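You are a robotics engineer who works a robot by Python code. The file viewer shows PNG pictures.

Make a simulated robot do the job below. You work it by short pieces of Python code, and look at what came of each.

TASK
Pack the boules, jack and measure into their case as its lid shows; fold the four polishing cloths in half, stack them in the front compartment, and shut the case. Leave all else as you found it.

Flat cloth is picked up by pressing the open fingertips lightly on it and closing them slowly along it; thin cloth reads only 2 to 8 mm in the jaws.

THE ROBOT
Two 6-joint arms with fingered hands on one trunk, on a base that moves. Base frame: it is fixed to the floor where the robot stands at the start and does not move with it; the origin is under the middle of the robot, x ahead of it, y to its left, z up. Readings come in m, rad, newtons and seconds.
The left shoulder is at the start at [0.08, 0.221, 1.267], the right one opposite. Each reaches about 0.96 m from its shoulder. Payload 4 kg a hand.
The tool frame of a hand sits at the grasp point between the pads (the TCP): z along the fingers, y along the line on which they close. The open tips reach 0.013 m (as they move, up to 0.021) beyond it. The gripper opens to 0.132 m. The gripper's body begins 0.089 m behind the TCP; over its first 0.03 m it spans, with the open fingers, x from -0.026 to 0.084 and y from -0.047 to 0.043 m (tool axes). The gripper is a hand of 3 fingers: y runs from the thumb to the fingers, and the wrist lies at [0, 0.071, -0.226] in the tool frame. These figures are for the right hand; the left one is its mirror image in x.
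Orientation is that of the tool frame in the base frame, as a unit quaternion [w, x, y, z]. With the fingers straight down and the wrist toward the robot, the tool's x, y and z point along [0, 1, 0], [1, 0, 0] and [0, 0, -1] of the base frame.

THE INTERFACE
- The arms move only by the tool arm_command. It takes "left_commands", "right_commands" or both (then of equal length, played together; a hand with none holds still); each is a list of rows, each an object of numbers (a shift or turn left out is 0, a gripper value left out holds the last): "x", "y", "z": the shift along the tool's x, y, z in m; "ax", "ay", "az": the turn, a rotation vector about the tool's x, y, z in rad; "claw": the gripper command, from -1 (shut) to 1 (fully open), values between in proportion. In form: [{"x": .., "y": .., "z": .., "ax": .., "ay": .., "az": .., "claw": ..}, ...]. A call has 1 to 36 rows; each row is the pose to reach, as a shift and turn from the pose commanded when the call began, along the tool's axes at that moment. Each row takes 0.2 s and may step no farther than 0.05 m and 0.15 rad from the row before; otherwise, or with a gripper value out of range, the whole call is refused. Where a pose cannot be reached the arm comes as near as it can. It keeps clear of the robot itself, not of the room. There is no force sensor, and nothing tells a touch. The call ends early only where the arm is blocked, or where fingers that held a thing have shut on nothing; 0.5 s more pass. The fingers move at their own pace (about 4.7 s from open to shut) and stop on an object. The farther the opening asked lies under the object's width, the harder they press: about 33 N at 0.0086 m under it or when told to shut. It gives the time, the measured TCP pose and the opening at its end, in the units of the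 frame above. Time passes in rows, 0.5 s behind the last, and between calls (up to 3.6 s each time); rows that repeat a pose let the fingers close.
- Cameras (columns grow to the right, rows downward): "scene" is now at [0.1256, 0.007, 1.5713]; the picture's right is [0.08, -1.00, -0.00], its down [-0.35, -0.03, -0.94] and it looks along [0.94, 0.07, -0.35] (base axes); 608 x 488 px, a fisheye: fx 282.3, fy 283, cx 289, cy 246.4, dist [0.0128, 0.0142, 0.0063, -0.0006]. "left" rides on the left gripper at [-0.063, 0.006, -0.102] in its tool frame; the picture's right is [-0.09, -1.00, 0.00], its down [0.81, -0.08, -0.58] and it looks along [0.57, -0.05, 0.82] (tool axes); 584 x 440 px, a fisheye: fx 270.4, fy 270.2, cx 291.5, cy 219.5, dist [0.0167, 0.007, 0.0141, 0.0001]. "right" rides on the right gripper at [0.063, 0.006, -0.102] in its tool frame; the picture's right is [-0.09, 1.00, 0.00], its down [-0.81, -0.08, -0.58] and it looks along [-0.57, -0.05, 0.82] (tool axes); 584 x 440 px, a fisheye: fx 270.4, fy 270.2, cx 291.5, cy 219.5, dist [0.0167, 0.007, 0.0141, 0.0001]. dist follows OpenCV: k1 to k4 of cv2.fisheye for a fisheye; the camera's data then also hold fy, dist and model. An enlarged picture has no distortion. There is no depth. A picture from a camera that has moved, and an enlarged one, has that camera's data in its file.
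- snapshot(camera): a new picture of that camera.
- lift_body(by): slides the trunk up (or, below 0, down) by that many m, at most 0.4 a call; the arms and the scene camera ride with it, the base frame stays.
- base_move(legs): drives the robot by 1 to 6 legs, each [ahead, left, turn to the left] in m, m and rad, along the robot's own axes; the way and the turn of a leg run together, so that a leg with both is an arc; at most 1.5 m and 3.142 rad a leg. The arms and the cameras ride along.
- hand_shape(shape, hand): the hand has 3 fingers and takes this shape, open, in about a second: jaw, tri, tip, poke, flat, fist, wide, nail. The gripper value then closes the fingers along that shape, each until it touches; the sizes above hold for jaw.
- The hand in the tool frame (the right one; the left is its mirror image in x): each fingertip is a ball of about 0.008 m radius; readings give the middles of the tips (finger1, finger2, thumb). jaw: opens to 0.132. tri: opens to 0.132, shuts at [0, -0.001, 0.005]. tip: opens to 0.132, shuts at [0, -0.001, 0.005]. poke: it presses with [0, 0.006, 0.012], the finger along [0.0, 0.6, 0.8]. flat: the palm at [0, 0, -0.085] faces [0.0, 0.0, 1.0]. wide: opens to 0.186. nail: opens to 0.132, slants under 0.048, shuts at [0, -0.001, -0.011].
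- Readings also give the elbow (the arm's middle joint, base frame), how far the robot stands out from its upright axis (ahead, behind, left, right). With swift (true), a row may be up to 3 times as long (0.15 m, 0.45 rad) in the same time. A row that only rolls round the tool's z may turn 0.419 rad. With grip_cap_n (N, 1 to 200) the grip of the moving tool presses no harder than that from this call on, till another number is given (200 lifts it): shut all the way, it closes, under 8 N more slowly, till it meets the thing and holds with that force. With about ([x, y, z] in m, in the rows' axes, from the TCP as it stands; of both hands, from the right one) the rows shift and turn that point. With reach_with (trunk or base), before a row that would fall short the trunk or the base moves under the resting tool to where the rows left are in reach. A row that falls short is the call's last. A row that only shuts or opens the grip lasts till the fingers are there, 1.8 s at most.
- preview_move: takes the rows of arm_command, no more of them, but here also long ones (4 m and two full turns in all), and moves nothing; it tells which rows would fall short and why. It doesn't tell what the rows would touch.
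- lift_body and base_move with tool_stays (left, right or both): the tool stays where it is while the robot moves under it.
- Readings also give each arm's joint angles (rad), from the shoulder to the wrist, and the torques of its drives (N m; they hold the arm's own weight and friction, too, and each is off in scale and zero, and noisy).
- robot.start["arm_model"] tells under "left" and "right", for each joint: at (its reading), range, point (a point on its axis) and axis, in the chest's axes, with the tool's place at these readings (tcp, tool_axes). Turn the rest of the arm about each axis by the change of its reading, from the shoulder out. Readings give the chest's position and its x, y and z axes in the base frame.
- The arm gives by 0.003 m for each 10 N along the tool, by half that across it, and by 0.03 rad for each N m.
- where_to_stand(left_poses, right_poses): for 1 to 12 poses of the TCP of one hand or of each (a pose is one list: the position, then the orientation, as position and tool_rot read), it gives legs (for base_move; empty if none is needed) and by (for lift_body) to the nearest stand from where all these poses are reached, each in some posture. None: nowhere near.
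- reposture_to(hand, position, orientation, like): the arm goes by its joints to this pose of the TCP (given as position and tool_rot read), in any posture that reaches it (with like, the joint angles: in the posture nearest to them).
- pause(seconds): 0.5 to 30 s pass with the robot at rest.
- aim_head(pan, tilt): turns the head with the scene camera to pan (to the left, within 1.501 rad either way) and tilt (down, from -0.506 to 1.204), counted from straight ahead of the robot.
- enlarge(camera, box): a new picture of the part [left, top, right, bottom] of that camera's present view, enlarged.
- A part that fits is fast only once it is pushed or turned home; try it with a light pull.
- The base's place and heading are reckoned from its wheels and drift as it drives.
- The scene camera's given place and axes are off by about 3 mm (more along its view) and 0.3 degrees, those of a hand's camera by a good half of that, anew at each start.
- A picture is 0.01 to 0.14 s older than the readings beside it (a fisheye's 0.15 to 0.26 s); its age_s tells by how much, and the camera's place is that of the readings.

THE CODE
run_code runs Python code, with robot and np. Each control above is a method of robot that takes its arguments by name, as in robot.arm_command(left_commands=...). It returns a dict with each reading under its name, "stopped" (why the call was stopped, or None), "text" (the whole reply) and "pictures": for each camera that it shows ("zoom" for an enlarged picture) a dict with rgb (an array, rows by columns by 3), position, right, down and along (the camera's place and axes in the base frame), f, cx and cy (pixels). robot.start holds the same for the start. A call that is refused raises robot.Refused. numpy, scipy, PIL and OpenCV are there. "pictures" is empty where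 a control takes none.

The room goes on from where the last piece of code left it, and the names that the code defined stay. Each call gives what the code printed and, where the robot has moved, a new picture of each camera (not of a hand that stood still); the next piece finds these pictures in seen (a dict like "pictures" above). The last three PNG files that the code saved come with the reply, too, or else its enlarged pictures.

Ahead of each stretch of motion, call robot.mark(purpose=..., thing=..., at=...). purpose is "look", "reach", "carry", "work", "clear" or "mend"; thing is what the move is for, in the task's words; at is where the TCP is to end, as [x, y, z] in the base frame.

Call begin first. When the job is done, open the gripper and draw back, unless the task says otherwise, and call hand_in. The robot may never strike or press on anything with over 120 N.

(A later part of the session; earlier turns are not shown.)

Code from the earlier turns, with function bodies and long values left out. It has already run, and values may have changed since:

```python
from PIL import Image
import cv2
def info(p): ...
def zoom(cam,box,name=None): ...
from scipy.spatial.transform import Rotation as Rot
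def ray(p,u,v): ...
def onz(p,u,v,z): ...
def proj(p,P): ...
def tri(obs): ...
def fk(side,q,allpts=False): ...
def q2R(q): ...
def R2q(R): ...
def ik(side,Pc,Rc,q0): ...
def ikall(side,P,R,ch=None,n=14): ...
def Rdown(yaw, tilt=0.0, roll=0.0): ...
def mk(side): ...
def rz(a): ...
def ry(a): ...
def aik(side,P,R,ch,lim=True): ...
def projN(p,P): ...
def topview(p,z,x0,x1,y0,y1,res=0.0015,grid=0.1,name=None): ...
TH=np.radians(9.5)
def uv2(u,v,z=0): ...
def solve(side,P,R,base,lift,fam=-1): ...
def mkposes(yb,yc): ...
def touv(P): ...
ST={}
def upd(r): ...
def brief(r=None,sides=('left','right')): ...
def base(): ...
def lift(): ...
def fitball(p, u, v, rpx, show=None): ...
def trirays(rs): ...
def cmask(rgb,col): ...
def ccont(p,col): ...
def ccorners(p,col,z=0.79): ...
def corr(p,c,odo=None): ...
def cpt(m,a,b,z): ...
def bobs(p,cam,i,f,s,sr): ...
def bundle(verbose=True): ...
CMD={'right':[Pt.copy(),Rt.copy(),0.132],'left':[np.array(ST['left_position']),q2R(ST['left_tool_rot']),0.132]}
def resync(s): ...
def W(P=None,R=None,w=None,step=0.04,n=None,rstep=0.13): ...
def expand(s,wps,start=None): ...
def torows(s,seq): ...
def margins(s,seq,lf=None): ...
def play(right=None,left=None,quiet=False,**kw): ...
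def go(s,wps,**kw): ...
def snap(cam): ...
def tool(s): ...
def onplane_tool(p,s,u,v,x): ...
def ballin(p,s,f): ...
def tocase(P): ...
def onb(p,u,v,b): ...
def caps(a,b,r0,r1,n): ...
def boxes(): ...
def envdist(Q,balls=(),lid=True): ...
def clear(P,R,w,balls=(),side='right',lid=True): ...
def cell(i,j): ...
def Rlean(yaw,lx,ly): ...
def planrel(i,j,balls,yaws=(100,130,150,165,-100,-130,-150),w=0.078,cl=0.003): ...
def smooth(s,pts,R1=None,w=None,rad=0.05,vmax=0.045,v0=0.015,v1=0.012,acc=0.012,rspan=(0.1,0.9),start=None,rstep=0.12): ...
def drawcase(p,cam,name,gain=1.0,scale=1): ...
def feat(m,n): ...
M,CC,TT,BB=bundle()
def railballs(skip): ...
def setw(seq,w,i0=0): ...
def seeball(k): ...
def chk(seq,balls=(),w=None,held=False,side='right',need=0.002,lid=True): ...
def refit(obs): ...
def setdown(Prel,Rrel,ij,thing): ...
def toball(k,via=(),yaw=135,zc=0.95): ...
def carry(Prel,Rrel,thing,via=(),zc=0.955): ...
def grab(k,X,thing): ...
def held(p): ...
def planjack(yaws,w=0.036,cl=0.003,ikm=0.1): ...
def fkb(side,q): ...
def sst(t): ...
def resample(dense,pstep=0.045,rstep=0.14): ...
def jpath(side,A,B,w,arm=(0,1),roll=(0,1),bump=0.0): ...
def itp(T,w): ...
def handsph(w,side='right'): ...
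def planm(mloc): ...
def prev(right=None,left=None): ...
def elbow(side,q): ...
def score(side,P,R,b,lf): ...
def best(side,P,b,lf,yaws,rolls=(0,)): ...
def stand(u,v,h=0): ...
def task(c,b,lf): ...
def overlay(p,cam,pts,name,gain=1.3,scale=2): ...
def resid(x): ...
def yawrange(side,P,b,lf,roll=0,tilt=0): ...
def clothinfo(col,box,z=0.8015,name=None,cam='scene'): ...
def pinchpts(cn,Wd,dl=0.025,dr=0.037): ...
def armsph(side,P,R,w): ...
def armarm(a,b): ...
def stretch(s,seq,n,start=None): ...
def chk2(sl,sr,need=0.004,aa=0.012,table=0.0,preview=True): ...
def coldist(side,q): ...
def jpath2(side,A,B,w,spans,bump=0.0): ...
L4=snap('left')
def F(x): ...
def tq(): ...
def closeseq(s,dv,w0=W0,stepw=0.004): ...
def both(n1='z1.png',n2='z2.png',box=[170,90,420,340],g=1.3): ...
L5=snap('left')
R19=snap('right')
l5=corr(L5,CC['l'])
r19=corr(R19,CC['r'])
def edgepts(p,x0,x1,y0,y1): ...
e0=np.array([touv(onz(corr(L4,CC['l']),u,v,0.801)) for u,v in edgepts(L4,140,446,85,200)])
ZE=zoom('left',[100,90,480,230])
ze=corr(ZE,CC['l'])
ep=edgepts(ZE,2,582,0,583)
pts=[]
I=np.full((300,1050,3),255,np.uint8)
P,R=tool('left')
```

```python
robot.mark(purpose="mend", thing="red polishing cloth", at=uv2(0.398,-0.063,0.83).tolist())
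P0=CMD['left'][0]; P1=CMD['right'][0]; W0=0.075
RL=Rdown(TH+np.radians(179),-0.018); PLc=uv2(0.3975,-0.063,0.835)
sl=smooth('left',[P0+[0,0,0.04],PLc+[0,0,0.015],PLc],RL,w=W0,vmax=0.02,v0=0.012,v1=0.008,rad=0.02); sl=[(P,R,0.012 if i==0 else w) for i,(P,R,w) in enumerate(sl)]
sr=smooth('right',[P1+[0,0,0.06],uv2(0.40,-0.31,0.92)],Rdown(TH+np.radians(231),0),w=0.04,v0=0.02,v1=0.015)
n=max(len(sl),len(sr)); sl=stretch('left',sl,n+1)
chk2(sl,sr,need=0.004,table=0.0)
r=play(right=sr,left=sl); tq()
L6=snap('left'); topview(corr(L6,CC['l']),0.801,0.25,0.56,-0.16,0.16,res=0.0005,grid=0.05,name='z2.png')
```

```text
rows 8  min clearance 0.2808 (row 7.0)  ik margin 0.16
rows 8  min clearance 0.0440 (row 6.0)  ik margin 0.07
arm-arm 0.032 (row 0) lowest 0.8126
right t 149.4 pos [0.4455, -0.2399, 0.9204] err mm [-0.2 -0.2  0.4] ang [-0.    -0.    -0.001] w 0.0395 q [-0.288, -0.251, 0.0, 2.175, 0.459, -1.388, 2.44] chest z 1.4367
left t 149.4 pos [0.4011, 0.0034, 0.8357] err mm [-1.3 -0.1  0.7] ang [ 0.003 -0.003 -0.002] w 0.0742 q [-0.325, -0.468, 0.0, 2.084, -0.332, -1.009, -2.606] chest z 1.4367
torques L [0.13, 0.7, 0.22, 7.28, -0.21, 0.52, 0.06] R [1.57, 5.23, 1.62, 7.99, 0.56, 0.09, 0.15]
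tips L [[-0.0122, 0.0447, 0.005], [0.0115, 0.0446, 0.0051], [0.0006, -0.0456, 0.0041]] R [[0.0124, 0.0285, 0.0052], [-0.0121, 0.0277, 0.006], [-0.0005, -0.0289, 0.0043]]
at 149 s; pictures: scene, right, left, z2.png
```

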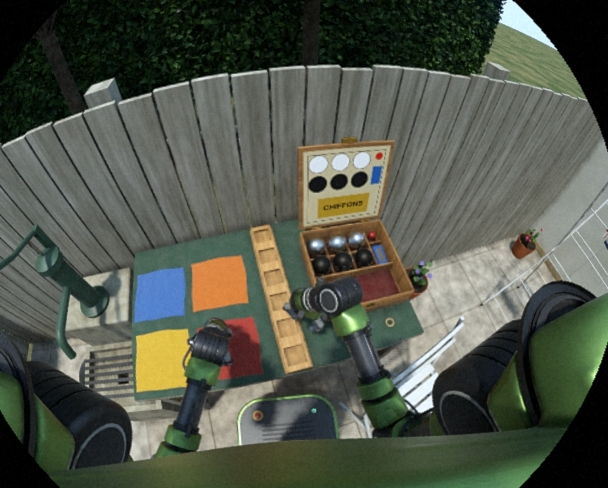

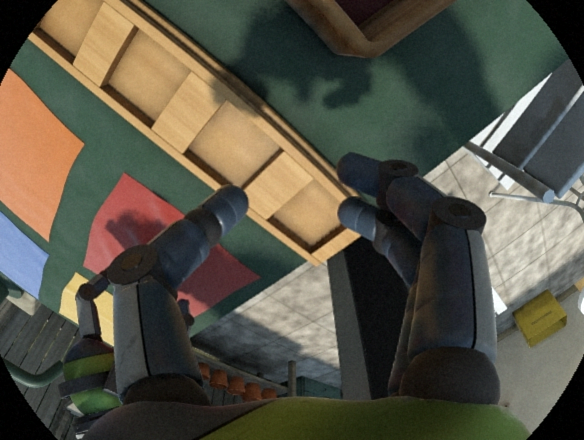

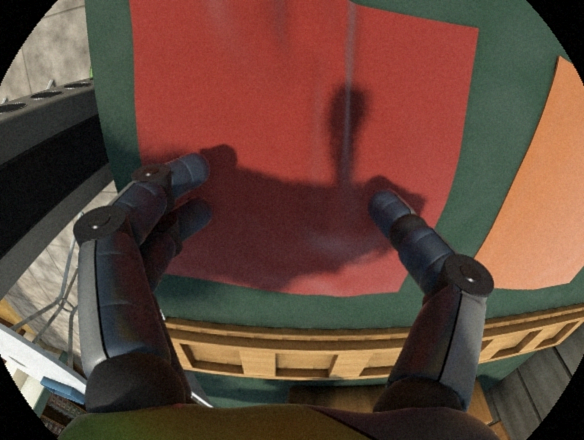

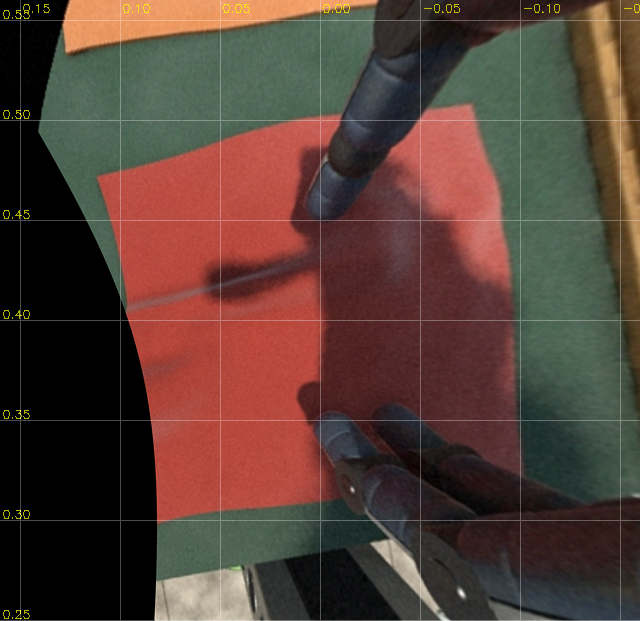

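```python
PL0=uv2(0.3985,-0.063,0.8118)
robot.mark(purpose="work", thing="red polishing cloth", at=PL0.tolist())
sl=smooth('left',[PL0],vmax=0.012,v0=0.01,v1=0.002,acc=0.003)
sl+=[(PL0,RL,w) for w in np.arange(0.071,0.042,-0.004)]
r=play(left=sl); tq()
Image.fromarray(np.clip(zoom('left',[120,0,480,330])['rgb']*1.3,0,255).astype(np.uint8)).save('z1.png')
Image.fromarray(np.clip(zoom('right',[50,160,280,380])['rgb']*1.5,0,255).astype(np.uint8)).save('z2.png')
```

```text
left t 154.8 pos [0.4023, 0.0037, 0.813] err mm [-1.1  0.1  1.2] ang [ 0.004 -0.001 -0.002] w 0.022 q [-0.321, -0.459, 0.0, 2.012, -0.342, -0.948, -2.585] chest z 1.4367
torques L [0.05, 0.49, 0.23, 7.08, -0.15, 0.36, 0.01] R [1.67, 4.79, 1.39, 7.65, 0.6, 0.18, 0.12]
tips L [[-0.0124, 0.0169, 0.0035], [0.0125, 0.0149, 0.003], [0.0007, -0.0131, 0.0017]] R [[0.0124, 0.0285, 0.0052], [-0.0121, 0.0277, 0.006], [-0.0005, -0.0289, 0.0043]]
at 155 s; pictures: scene, left, z1.png, z2.png
```

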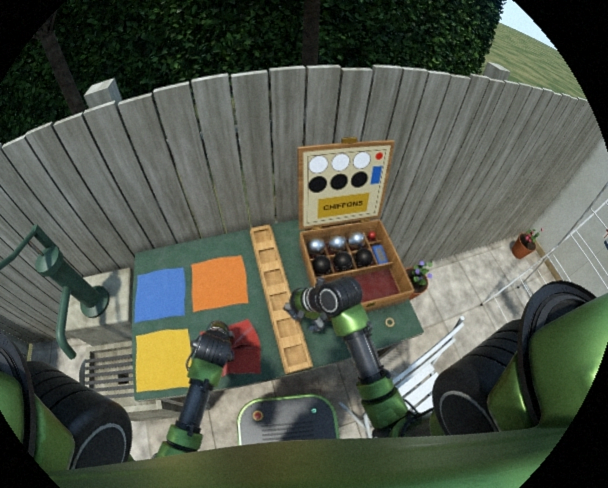

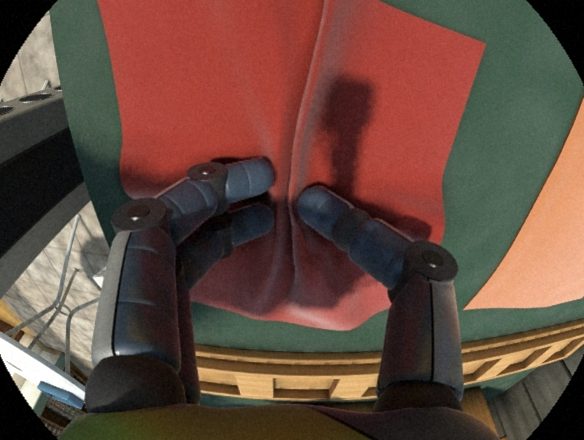

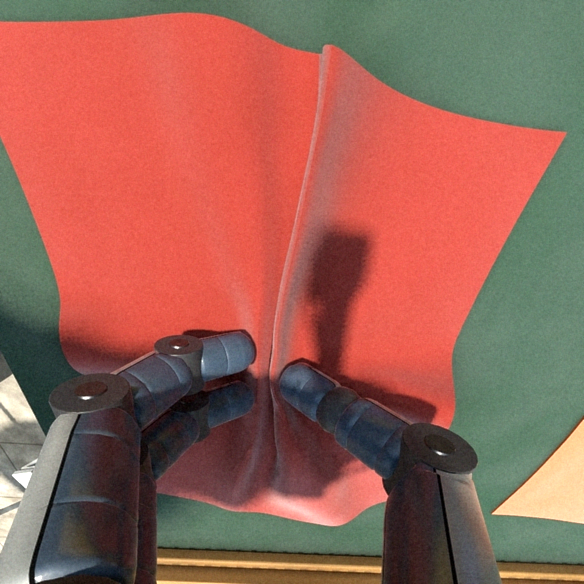

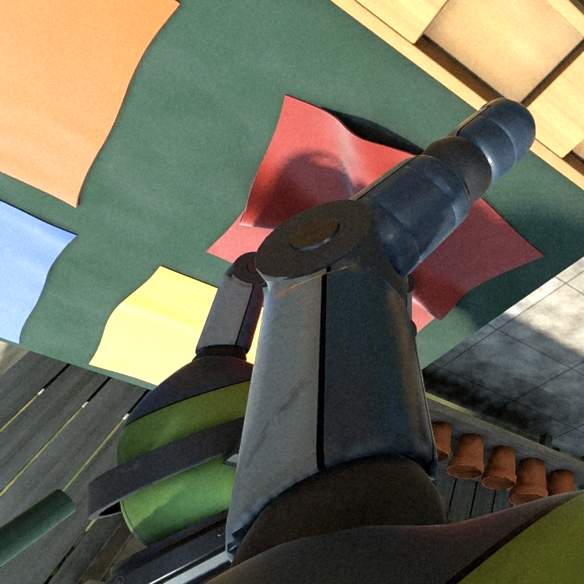

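```python
Image.fromarray(np.clip(zoom('left',[225,130,365,270])['rgb']*1.6,0,255).astype(np.uint8)).save('z1.png')
r=play(left=[(PL0,RL,0.0)],grip_cap_n=10); tq()
Image.fromarray(np.clip(zoom('left',[225,130,365,270])['rgb']*1.6,0,255).astype(np.uint8)).save('z2.png')
Image.fromarray(zoom('scene',[170,300,280,400])['rgb']).save('z3.png')
```

```text
left t 156.0 pos [0.4023, 0.0036, 0.8131] err mm [-1.1 -0.   1.3] ang [ 0.004 -0.001 -0.002] w 0.0107 q [-0.321, -0.459, 0.0, 2.012, -0.342, -0.948, -2.585] chest z 1.4367
torques L [0.17, 0.18, 0.16, 7.1, -0.22, 0.46, 0.04] R [1.67, 4.29, 1.52, 7.95, 0.59, 0.13, 0.13]
tips L [[-0.0119, 0.0088, 0.0041], [0.0118, 0.0079, 0.003], [0.0005, -0.0065, 0.0012]] R [[0.0124, 0.0285, 0.0052], [-0.0121, 0.0277, 0.006], [-0.0005, -0.0289, 0.0043]]
at 156 s; pictures: scene, left, z1.png, z2.png, z3.png
```

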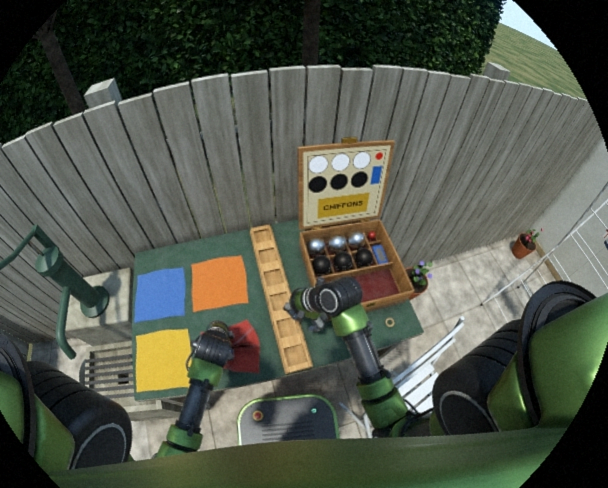

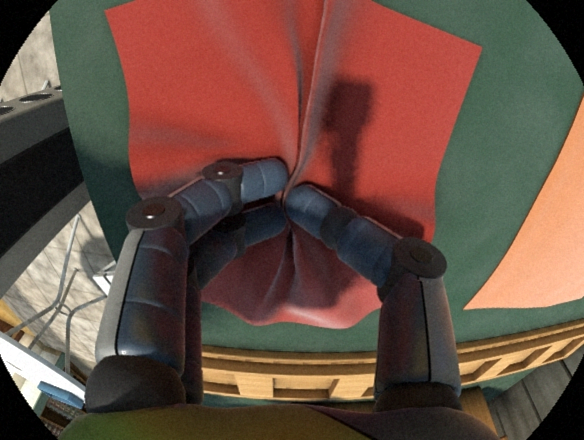

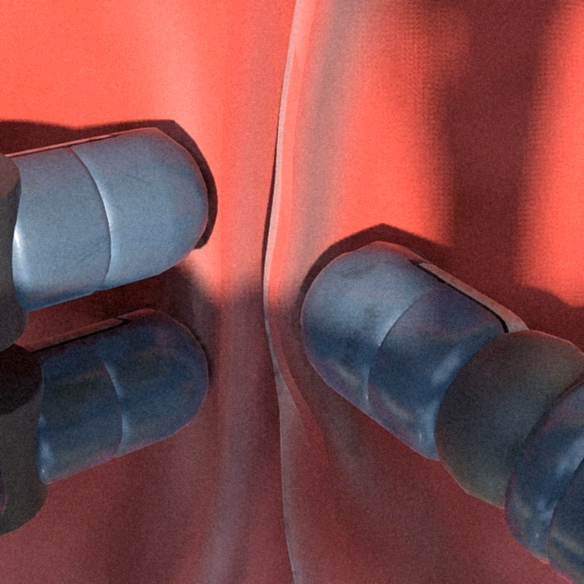

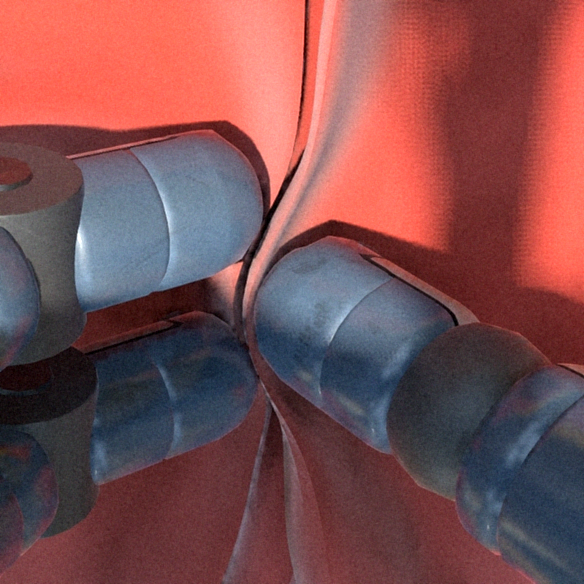

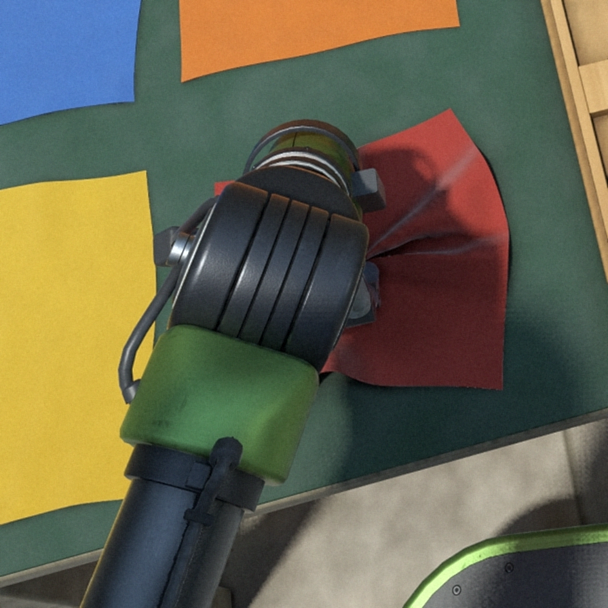

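```python
r=play(left=smooth('left',[PL0+[0,0,0.033]],vmax=0.01,v0=0.006,v1=0.006)); tq()
def views(sbox=[170,300,280,400],lbox=[110,0,490,350],rbox=None):
    Image.fromarray(np.clip(zoom('left',lbox)['rgb']*1.3,0,255).astype(np.uint8)).save('z1.png')
    if rbox: Image.fromarray(np.clip(zoom('right',rbox)['rgb']*1.5,0,255).astype(np.uint8)).save('z2.png')
    Image.fromarray(zoom('scene',sbox)['rgb']).save('z3.png')
views(rbox=[50,160,280,380])
```

```text
left t 157.5 pos [0.4019, 0.0041, 0.8452] err mm [-1.5  0.5  0.4] ang [ 0.004 -0.001 -0.002] w 0.006 q [-0.319, -0.466, 0.0, 2.112, -0.323, -1.033, -2.621] chest z 1.4367
torques L [0.52, 0.9, 0.14, 7.78, -0.13, 0.35, -0.01] R [1.96, 4.46, 1.65, 8.39, 0.59, 0.15, 0.11]
tips L [[-0.0123, 0.0081, 0.0048], [0.0118, 0.0079, 0.003], [0.0001, -0.0051, -0.0004]] R [[0.0124, 0.0285, 0.0052], [-0.0121, 0.0277, 0.006], [-0.0005, -0.0289, 0.0043]]
at 158 s; pictures: scene, left, z1.png, z2.png, z3.png
```

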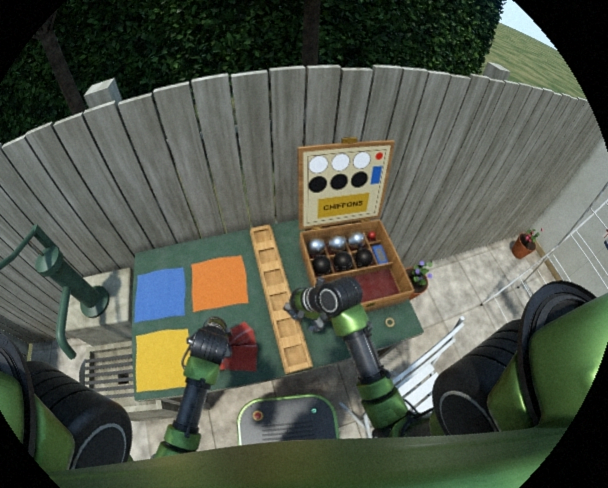

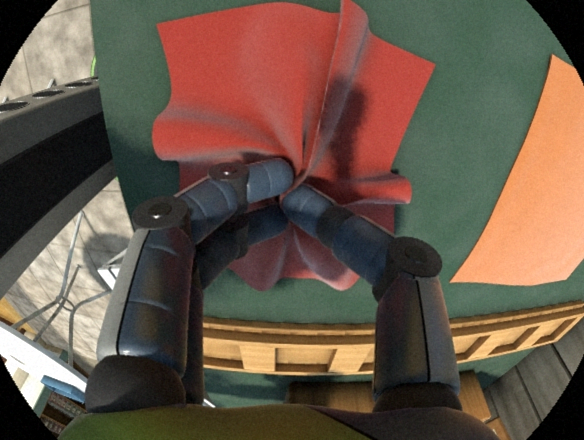

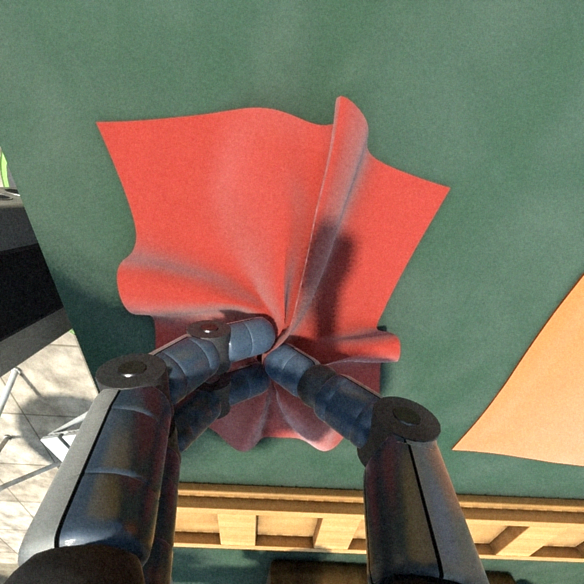

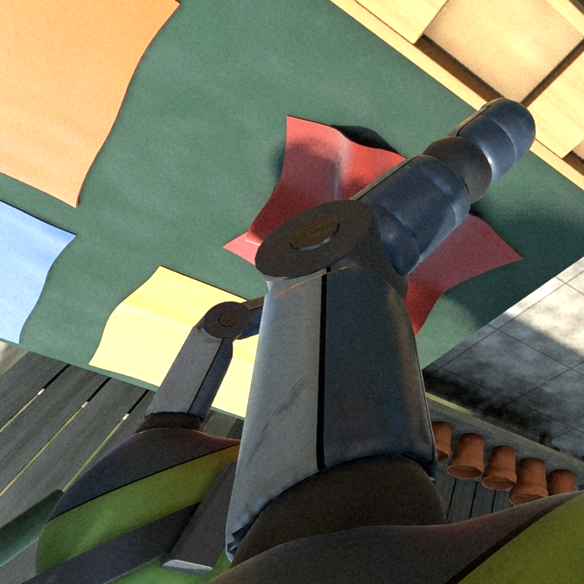

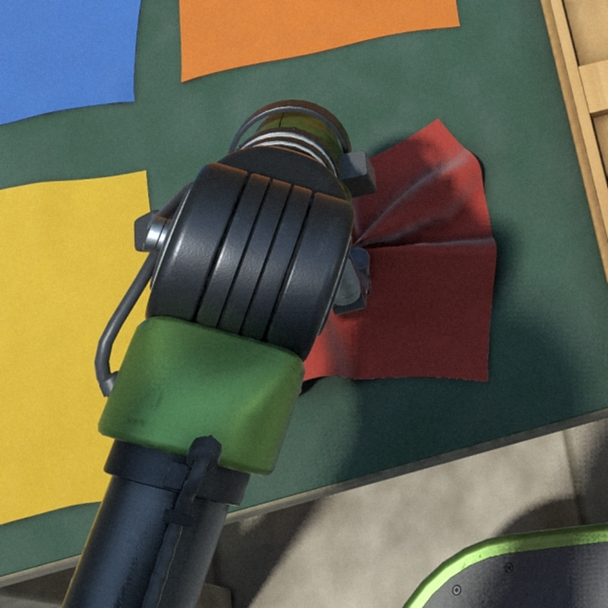

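```python
robot.mark(purpose="mend", thing="red polishing cloth", at=PL0.tolist())
Pd=PL0+[0,0,0.001]
sl=smooth('left',[Pd],vmax=0.012,v0=0.008,v1=0.003,acc=0.003)+[(Pd,RL,0.085)]
r=play(left=sl); tq()
RL=Rdown(TH+np.radians(183),-0.018)
sl=smooth('left',[Pd+[0,0,0.045],uv2(0.399,0.005,0.865)],RL,w=0.075,vmax=0.025,v0=0.012,v1=0.012,rad=0.02)
r=play(left=sl); L7=snap('left')
views()
```

```text
left t 160.0 pos [0.4033, 0.0036, 0.8149] err mm [-0.1 -0.   2.1] ang [ 0.008 -0.002 -0.002] w 0.0703 q [-0.319, -0.457, 0.0, 2.016, -0.342, -0.949, -2.585] chest z 1.4367
torques L [-0.39, -0.88, 0.12, 6.09, -0.16, 0.18, 0.08] R [1.71, 4.43, 1.39, 8.15, 0.65, 0.16, 0.1]
tips L [[-0.0124, 0.0439, 0.0055], [0.0124, 0.0439, 0.0063], [0.0002, -0.043, 0.0044]] R [[0.0124, 0.0285, 0.0052], [-0.0121, 0.0277, 0.006], [-0.0005, -0.0289, 0.0043]]
left t 161.8 pos [0.3911, 0.0703, 0.8657] err mm [-1.6 -0.5  0.7] ang [-0.004  0.002 -0.002] w 0.0737 q [-0.012, -0.518, 0.0, 2.203, -0.148, -1.019, -2.901] chest z 1.4367
at 162 s; pictures: scene, left, z1.png, z3.png
```

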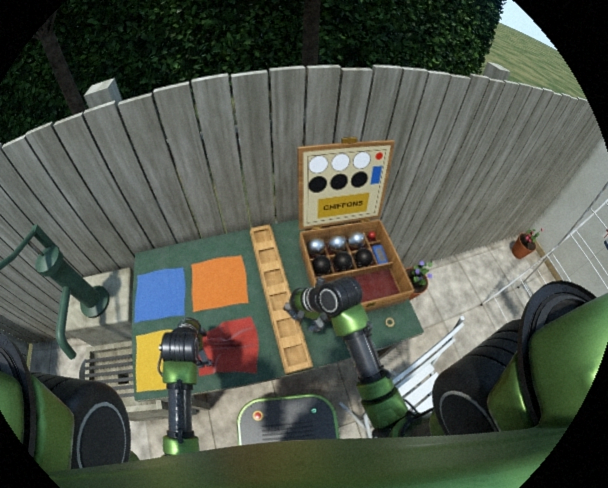

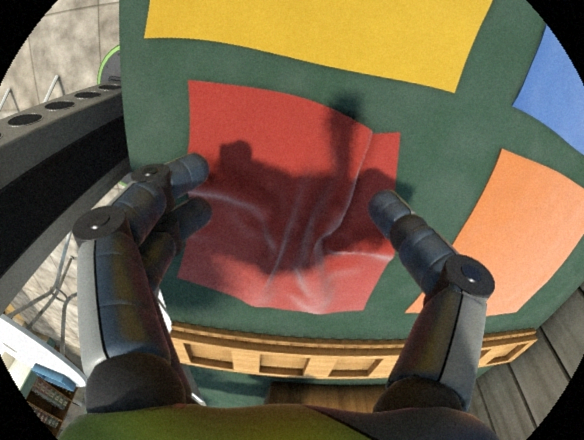

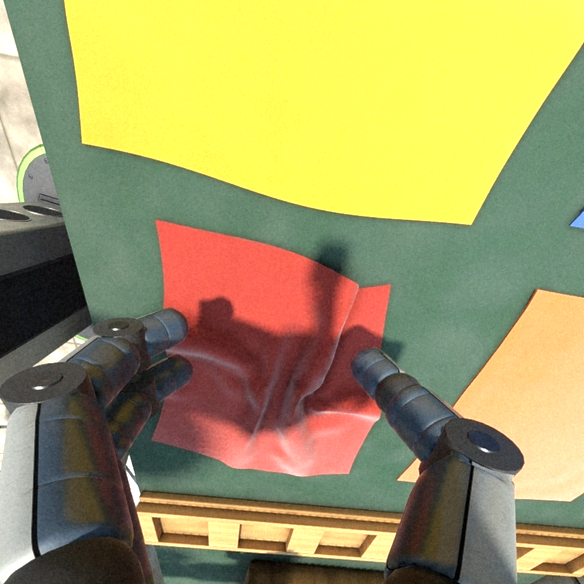

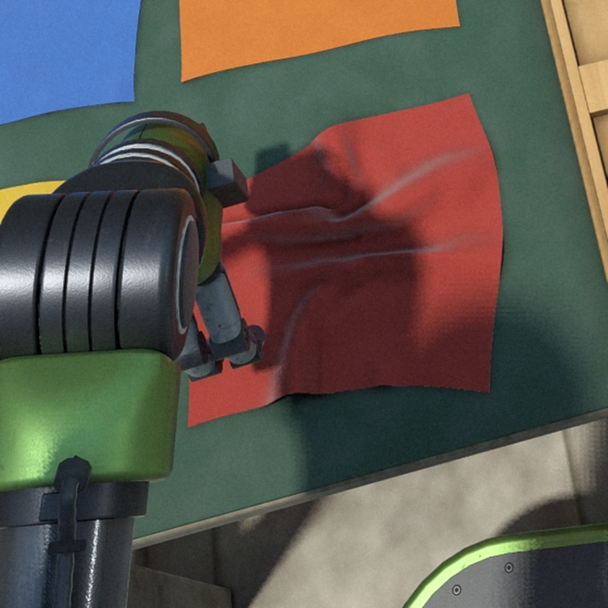

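```python
def uvview(p,cam,z,u0,u1,v0,v1,res=0.0004,grid=0.02,name=None,gain=1.3):
    p=corr(p,CC[cam]); us=np.arange(u1,u0,-res); vs=np.arange(v1,v0,-res); U,V=np.meshgrid(us,vs,indexing='ij'); P=np.stack([U,V,np.full_like(U,z)],-1)@rz(TH).T
    x,y=projN(p,P); im=cv2.remap(np.ascontiguousarray(p['rgb']),x.astype(np.float32),y.astype(np.float32),cv2.INTER_CUBIC); im=np.clip(im*gain,0,255).astype(np.uint8); ov=im.copy()
    for u in np.arange(np.ceil(u0/grid)*grid,u1,grid): j=int(round((u1-u)/res)); cv2.line(ov,(0,j),(im.shape[1],j),(255,255,255),1); cv2.putText(im,'%d'%round(u*100),(2,j-2),0,0.4,(255,255,255),1)
    for v in np.arange(np.ceil(v0/grid)*grid,v1,grid): j=int(round((v1-v)/res)); cv2.line(ov,(j,0),(j,im.shape[0]),(255,255,255),1); cv2.putText(im,'%d'%round(v*100),(j+2,12),0,0.4,(255,255,255),1)
    im=cv2.addWeighted(im,0.8,ov,0.2,0)
    if name: Image.fromarray(im).save(name)
    return im
uvview(zoom('left',[160,60,440,340]),'l',0.803,0.27,0.53,-0.19,0.07,name='z1.png')
uvview(zoom('scene',[180,300,280,400]),'s',0.803,0.27,0.53,-0.19,0.07,name='z2.png')
Image.fromarray(np.clip(zoom('left',[310,90,420,200])['rgb']*1.4,0,255).astype(np.uint8)).save('z3.png')
```

```text
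at 162 s; pictures: z1.png, z2.png, z3.png
```

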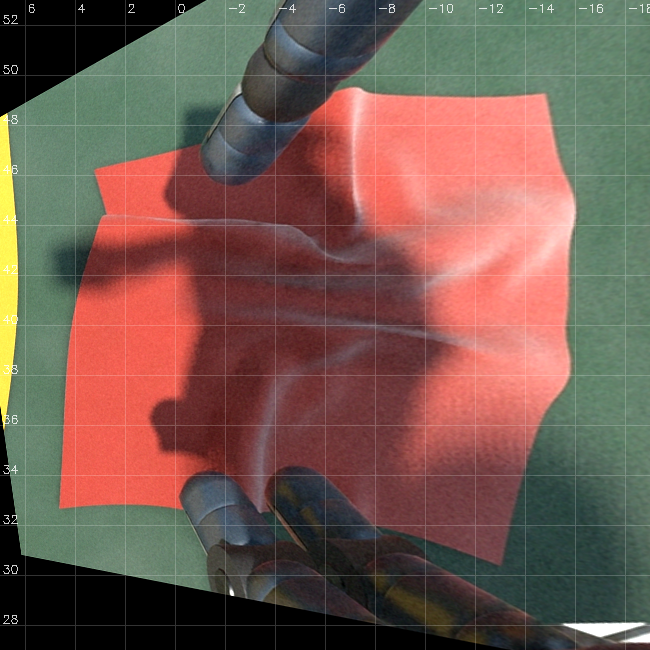

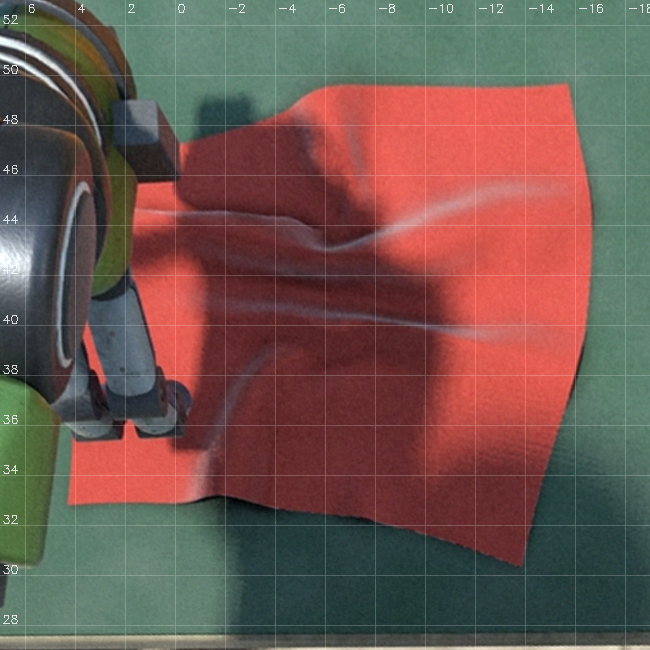

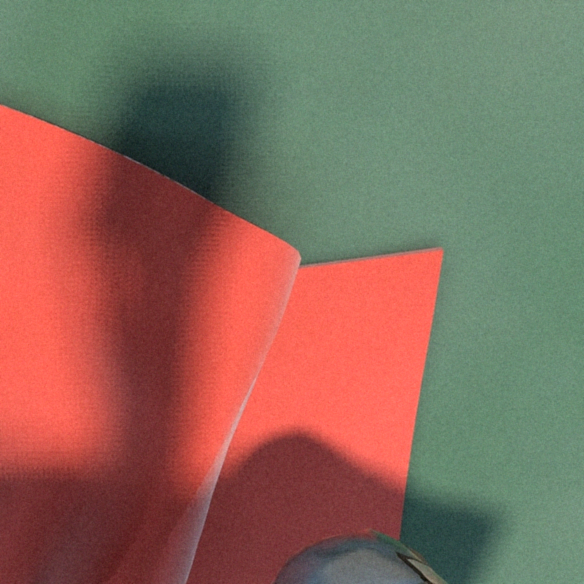

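```python
Ps=uv2(0.4145,0.012,0.8128); Pe=uv2(0.421,0.012,0.8128)
robot.mark(purpose="mend", thing="red polishing cloth", at=Pe.tolist())
sl=smooth('left',[Ps+[0,0,0.025],Ps],w=0.062,vmax=0.016,v0=0.012,v1=0.003,acc=0.003,rad=0.015)
assert margins('left',sl).min()>0.02
r=play(left=sl,grip_cap_n=20); tq(); Image.fromarray(np.clip(snap('left')['rgb']*1.3,0,255).astype(np.uint8)).save('z1.png')
ws=np.linspace(0.062,0.13,13)[1:]
r=play(left=[(Ps+(Pe-Ps)*(w-0.062)/0.068,RL,float(w)) for w in ws]); tq()
uvview(zoom('left',[110,40,480,360]),'l',0.803,0.27,0.53,-0.19,0.07,name='z2.png')
```

```text
left t 163.6 pos [0.4063, 0.0805, 0.8153] err mm [-0.5  0.3  2.5] ang [ 0.005  0.    -0.002] w 0.0611 q [0.033, -0.469, 0.0, 2.025, -0.129, -0.881, -2.934] chest z 1.4368
torques L [0.0, -1.09, 0.15, 5.91, -0.14, 0.15, 0.06] R [1.98, 4.3, 1.18, 7.93, 0.6, 0.11, 0.15]
tips L [[-0.0113, 0.0388, 0.0055], [0.0117, 0.0395, 0.004], [0.0, -0.0397, 0.0038]] R [[0.0124, 0.0285, 0.0052], [-0.0121, 0.0277, 0.006], [-0.0005, -0.0289, 0.0043]]
left t 167.5 pos [0.4127, 0.081, 0.8142] err mm [-0.5 -0.3  1.4] ang [ 0.002 -0.    -0.002] w 0.1314 q [0.033, -0.452, 0.0, 2.012, -0.129, -0.887, -2.934] chest z 1.4367
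torques L [-0.16, -0.08, 0.23, 6.42, 0.01, 0.1, 0.06] R [2.23, 4.1, 1.46, 7.89, 0.61, 0.11, 0.15]
tips L [[-0.0123, 0.0737, 0.0048], [0.0119, 0.0732, 0.0064], [-0.0002, -0.0782, 0.0033]] R [[0.0124, 0.0285, 0.0052], [-0.0121, 0.0277, 0.006], [-0.0005, -0.0289, 0.0043]]
at 168 s; pictures: scene, left, z1.png, z2.png
```

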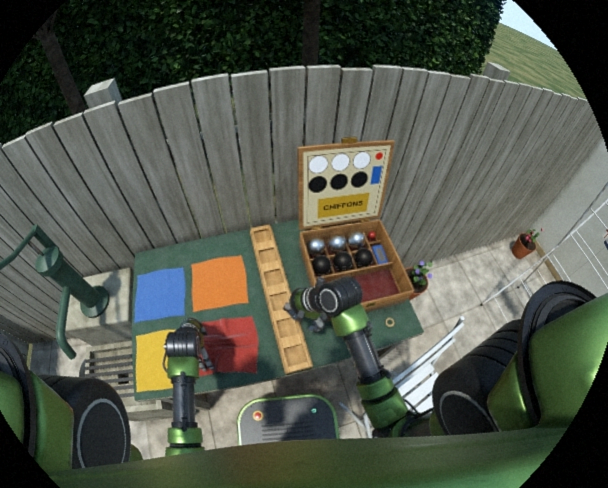

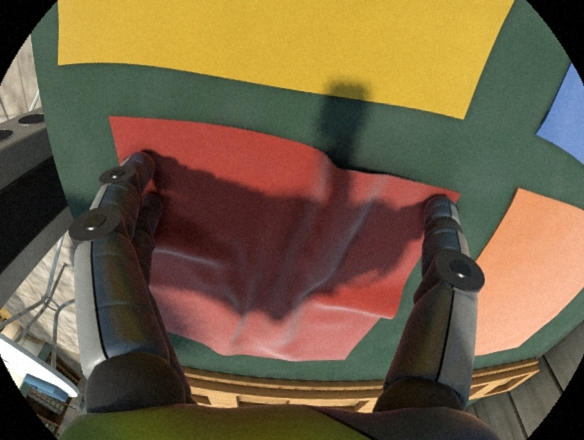

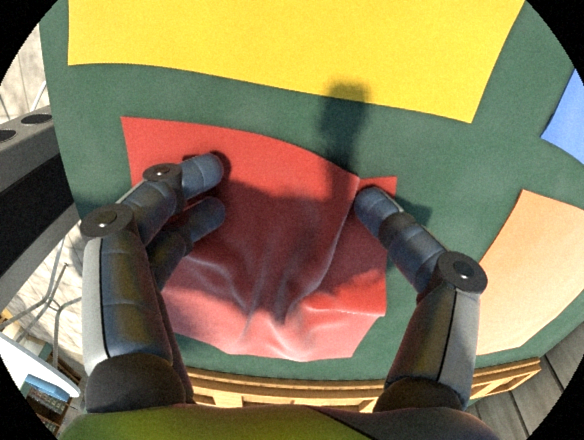

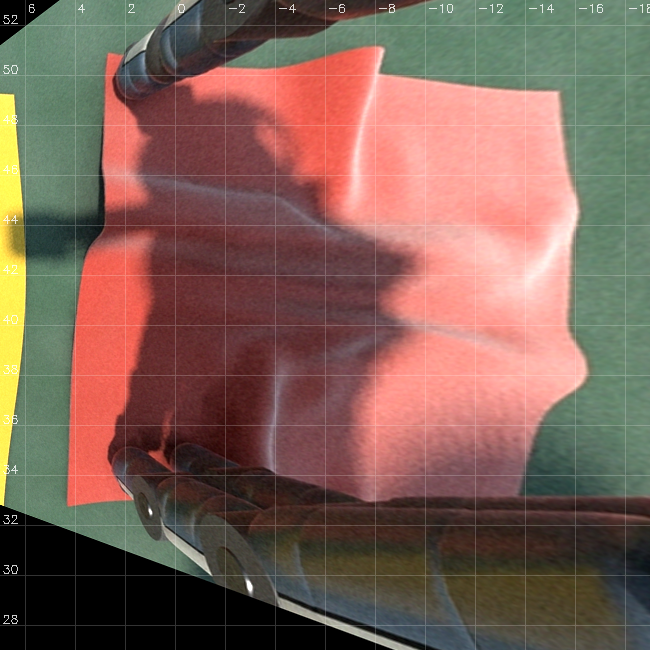

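```python
TILT=-0.006
RL=Rdown(TH+np.radians(184),TILT); RR=Rdown(TH+np.radians(186),TILT)
PLh=uv2(0.418,0.014,0.84); PRh=uv2(0.400,-0.131,0.84)
print(solve('left',PLh,RL,base(),lift()),solve('right',PRh,RR,base(),lift()),armarm((PLh,RL,0.085),(PRh,RR,0.075)))
B=(uv2(0.405,-0.17,0.90),Rdown(TH+np.radians(172),0))
d=jpath2('right',CMD['right'][:2],B,0.075,{0:(0.45,1.05),1:(0.0,1),3:(0.5,1.05)},bump=0.0)
sr=resample(d); sr+=smooth('right',[PRh+[0,-0.003,0.04],PRh],RR,start=sr[-1],v0=0.025,v1=0.012,rspan=(0,0.7))
P0=CMD['left'][0]
sl=smooth('left',[P0+[0,0,0.02],PLh],RL,vmax=0.012,v0=0.01,v1=0.005,rad=0.01); sl=setw(sl,0.085,1)
for i,(P,R,w) in enumerate(sr): print(i,touv(P).round(3),np.round(solve('right',P,R,base(),lift())[0],2),round(armarm(sl[min(i,len(sl)-1)],(P,R,w)),3))
chk2(sl,sr,need=0.01,table=0.0)
```

```text
(array([ 0.0418, -0.4755,  0.    ,  2.097 , -0.1344, -0.9391, -2.9306]), np.float64(0.07135015314012527)) (array([-0.9645, -0.0408,  0.    ,  1.7357, -0.473 , -1.178 , -2.3568]), np.float64(0.6451481217763617)) 0.038490911273322236
0 [ 0.411 -0.323  0.92 ] [-0.3  -0.26  0.    2.17  0.43 -1.38  2.31] 0.224
1 [ 0.422 -0.335  0.921] [-0.3  -0.25  0.    2.17  0.4  -1.38  2.18] 0.227
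2 [ 0.434 -0.346  0.924] [-0.3  -0.25  0.    2.17  0.38 -1.38  2.05] 0.232
3 [ 0.447 -0.356  0.929] [-0.3  -0.25  0.    2.17  0.35 -1.38  1.93] 0.235
4 [ 0.46  -0.365  0.935] [-0.3  -0.25  0.    2.17  0.32 -1.38  1.8 ] 0.238
5 [ 0.473 -0.371  0.942] [-0.3  -0.24  0.    2.17  0.29 -1.38  1.67] 0.24
6 [ 0.486 -0.377  0.951] [-0.3  -0.24  0.    2.17  0.27 -1.39  1.54] 0.243
7 [ 0.498 -0.381  0.96 ] [-0.3  -0.23  0.    2.17  0.24 -1.39  1.41] 0.246
8 [ 0.51  -0.383  0.97 ] [-0.3  -0.23  0.    2.17  0.21 -1.39  1.28] 0.249
9 [ 0.522 -0.383  0.98 ] [-0.3  -0.22  0.    2.17  0.18 -1.39  1.15] 0.245
10 [ 0.533 -0.383  0.99 ] [-0.3  -0.21  0.    2.17  0.16 -1.39  1.03] 0.24
11 [ 0.543 -0.381  1.   ] [-0.3  -0.21  0.    2.17  0.13 -1.39  0.9 ] 0.237
12 [ 0.551 -0.377  1.01 ] [-0.3  -0.2   0.    2.17  0.1  -1.39  0.77] 0.234
13 [ 0.559 -0.373  1.019] [-0.3  -0.19  0.    2.17  0.07 -1.39  0.64] 0.232
14 [ 0.566 -0.367  1.028] [-0.3  -0.18  0.    2.17  0.05 -1.4   0.51] 0.231
15 [ 0.572 -0.361  1.036] [-0.3  -0.18  0.    2.17  0.02 -1.4   0.38] 0.232
16 [ 0.577 -0.354  1.042] [-0.3  -0.17  0.    2.17 -0.01 -1.4   0.25] 0.234
17 [ 0.58  -0.344  1.047] [-0.3  -0.16  0.    2.17 -0.03 -1.4   0.13] 0.234
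18 [ 0.582 -0.331  1.051] [-0.32 -0.15  0.    2.17 -0.06 -1.4   0.  ] 0.234
19 [ 0.581 -0.316  1.052] [-0.34 -0.15  0.    2.17 -0.09 -1.4  -0.11] 0.229
20 [ 0.58 -0.3   1.05] [-0.36 -0.14  0.    2.16 -0.11 -1.4  -0.23] 0.219
21 [ 0.576 -0.282  1.047] [-0.38 -0.13  0.    2.16 -0.13 -1.4  -0.34] 0.209
22 [ 0.571 -0.265  1.041] [-0.41 -0.13  0.    2.15 -0.16 -1.4  -0.45] 0.198
23 [ 0.565 -0.247  1.035] [-0.44 -0.12  0.    2.14 -0.18 -1.4  -0.56] 0.188
24 [ 0.557 -0.23   1.027] [-0.47 -0.11  0.    2.12 -0.21 -1.41 -0.67] 0.179
25 [ 0.548 -0.214  1.018] [-0.5  -0.11  0.    2.11 -0.23 -1.41 -0.78] 0.171
26 [ 0.537 -0.198  1.008] [-0.54 -0.1   0.    2.1  -0.25 -1.41 -0.88] 0.154
27 [ 0.526 -0.185  0.997] [-0.57 -0.1   0.    2.08 -0.27 -1.41 -0.98] 0.132
28 [ 0.514 -0.172  0.987] [-0.61 -0.09  0.    2.07 -0.29 -1.41 -1.09] 0.112
29 [ 0.501 -0.162  0.976] [-0.64 -0.09  0.    2.05 -0.32 -1.41 -1.19] 0.096
30 [ 0.488 -0.154  0.965] [-0.67 -0.08  0.    2.04 -0.34 -1.41 -1.3 ] 0.085
31 [ 0.476 -0.147  0.955] [-0.71 -0.08  0.    2.03 -0.36 -1.41 -1.4 ] 0.074
32 [ 0.463 -0.143  0.945] [-0.74 -0.07  0.    2.01 -0.38 -1.41 -1.5 ] 0.067
33 [ 0.451 -0.141  0.935] [-0.77 -0.07  0.    2.   -0.41 -1.41 -1.61] 0.066
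34 [ 0.44  -0.141  0.927] [-0.8  -0.07  0.    1.98 -0.43 -1.41 -1.72] 0.07
35 [ 0.431 -0.143  0.919] [-0.83 -0.07  0.    1.97 -0.45 -1.41 -1.82] 0.08
36 [ 0.422 -0.148  0.912] [-0.85 -0.06  0.    1.96 -0.47 -1.41 -1.93] 0.088
37 [ 0.416 -0.154  0.907] [-0.87 -0.06  0.    1.95 -0.5  -1.42 -2.05] 0.082
38 [ 0.411 -0.163  0.904] [-0.89 -0.06  0.    1.94 -0.52 -1.42 -2.16] 0.076
39 [ 0.405 -0.17   0.9  ] [-0.91 -0.06  0.    1.93 -0.54 -1.42 -2.27] 0.069
40 [ 0.402 -0.152  0.889] [-0.94 -0.05  0.    1.88 -0.52 -1.36 -2.31] 0.054
41 [ 0.401 -0.14   0.875] [-0.95 -0.05  0.    1.84 -0.48 -1.29 -2.37] 0.045
42 [ 0.4   -0.132  0.854] [-0.96 -0.04  0.    1.78 -0.46 -1.21 -2.38] 0.04
43 [ 0.4   -0.131  0.84 ] [-0.96 -0.04  0.    1.74 -0.47 -1.18 -2.36] 0.038
rows 44  min clearance 0.3508 (row 0.0)  ik margin 0.06
rows 44  min clearance 0.0254 (row 0.5)  ik margin 0.39
arm-arm 0.038 (row 43) lowest 0.8096
right hand would fall short: row 20, 21, 22, 23, 24, 25, 26, 27, 28, 29, 30, 31, 32, 33, 34, 35, 36 (row 20: joint 6 at its end (1 is at the shoulder); short by 0.009 m and 2.566 rad; another posture of the arm reaches the last pose; with reach_with the robot looks for a place from which the rows are in reach)
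left fingertips at the last pose, as now bent (base frame): [[0.335, 0.078, 0.836], [0.341, 0.054, 0.835], [0.485, 0.101, 0.837]]
right fingertips at the last pose, as now bent (base frame): [[0.392, -0.082, 0.835], [0.386, -0.059, 0.834], [0.444, -0.056, 0.836]]
Traceback (most recent call last):
  File "code86", line 11, in <module>
    chk2(sl,sr,need=0.01,table=0.0)
    ~~~~^^^^^^^^^^^^^^^^^^^^^^^^^^^
  File "code70", line 27, in chk2
    if preview: assert prev(right=sr,left=sl)
                       ~~~~^^^^^^^^^^^^^^^^^^
AssertionError
at 168 s; pictures: scene
```

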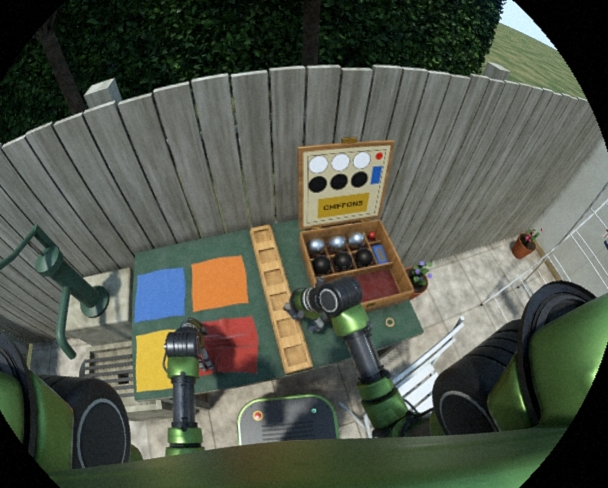

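```python
def torows(s,seq):
    P0,R0_,_=CMD[s]; rows=[]; pa=np.zeros(3)
    for P,R,w in seq:
        d=R0_.T@(P-P0); a=Rot.from_matrix(R0_.T@R).as_rotvec(); n=np.linalg.norm(a)
        if n>1:
            a2=a*(1-2*np.pi/n)
            if np.linalg.norm(a2-pa)<np.linalg.norm(a-pa): a=a2
        pa=a
        rows.append(dict(x=float(d[0]),y=float(d[1]),z=float(d[2]),ax=float(a[0]),ay=float(a[1]),az=float(a[2]),claw=float(np.clip(w/0.066-1,-1,1))))
    return rows
chk2(sl,sr,need=0.01,table=0.0)
robot.mark(purpose="reach", thing="red polishing cloth", at=uv2(0.400,-0.131,0.812).tolist())
r=play(right=sr[:21],left=sl); r=play(right=sr[21:])
L8=snap('left'); R20=snap('right')
uvview(L8,'l',0.803,0.27,0.53,-0.19,0.07,name='z1.png'); uvview(R20,'r',0.803,0.27,0.53,-0.19,0.07,name='z2.png')
```

```text
rows 44  min clearance 0.3508 (row 0.0)  ik margin 0.06
rows 44  min clearance 0.0254 (row 0.5)  ik margin 0.39
arm-arm 0.038 (row 43) lowest 0.8096
right hand would fall short: row 34 (row 34: joint 5 at its end (1 is at the shoulder); short by 0.032 m and 5.079 rad; another posture of the arm reaches the last pose; with reach_with the robot looks for a place from which the rows are in reach)
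left fingertips at the last pose, as now bent (base frame): [[0.335, 0.078, 0.836], [0.341, 0.054, 0.835], [0.485, 0.101, 0.837]]
right fingertips at the last pose, as now bent (base frame): [[0.392, -0.082, 0.835], [0.386, -0.059, 0.834], [0.444, -0.056, 0.836]]
Traceback (most recent call last):
  File "code87", line 11, in <module>
    chk2(sl,sr,need=0.01,table=0.0)
    ~~~~^^^^^^^^^^^^^^^^^^^^^^^^^^^
  File "code70", line 27, in chk2
    if preview: assert prev(right=sr,left=sl)
                       ~~~~^^^^^^^^^^^^^^^^^^
AssertionError
at 168 s; pictures: scene
```

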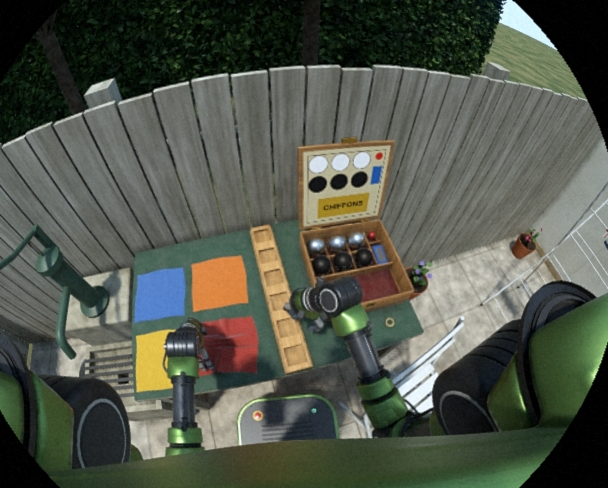

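```python
assert prev(right=sr[:21],left=sl)
robot.mark(purpose="reach", thing="red polishing cloth", at=uv2(0.400,-0.131,0.812).tolist())
r=play(right=sr[:21],left=sl)
assert prev(right=sr[21:])
r=play(right=sr[21:])
L8=snap('left'); R20=snap('right')
uvview(L8,'l',0.803,0.27,0.53,-0.19,0.07,name='z1.png'); uvview(R20,'r',0.803,0.27,0.53,-0.19,0.07,name='z2.png')
```

```text
right t 172.4 pos [0.6208, -0.2006, 1.0505] err mm [-0.3 -0.6  0.2] ang [ 0.     0.002 -0.003] w 0.0749 q [-0.349, -0.138, 0.0, 2.168, -0.106, -1.403, -0.239] chest z 1.4367
left t 172.4 pos [0.409, 0.0831, 0.8405] err mm [-1.   0.3  0.5] ang [-0.004  0.003  0.002] w 0.0855 q [0.04, -0.469, 0.0, 2.1, -0.127, -0.951, -2.936] chest z 1.4367
right t 177.5 pos [0.416, -0.0628, 0.8401] err mm [-0.1  0.4  0.1] ang [-0.002  0.003  0.002] w 0.0749 q [-0.962, -0.04, 0.0, 1.738, -0.475, -1.185, -2.36] chest z 1.4367
at 177 s; pictures: scene, right, left, z1.png, z2.png
```

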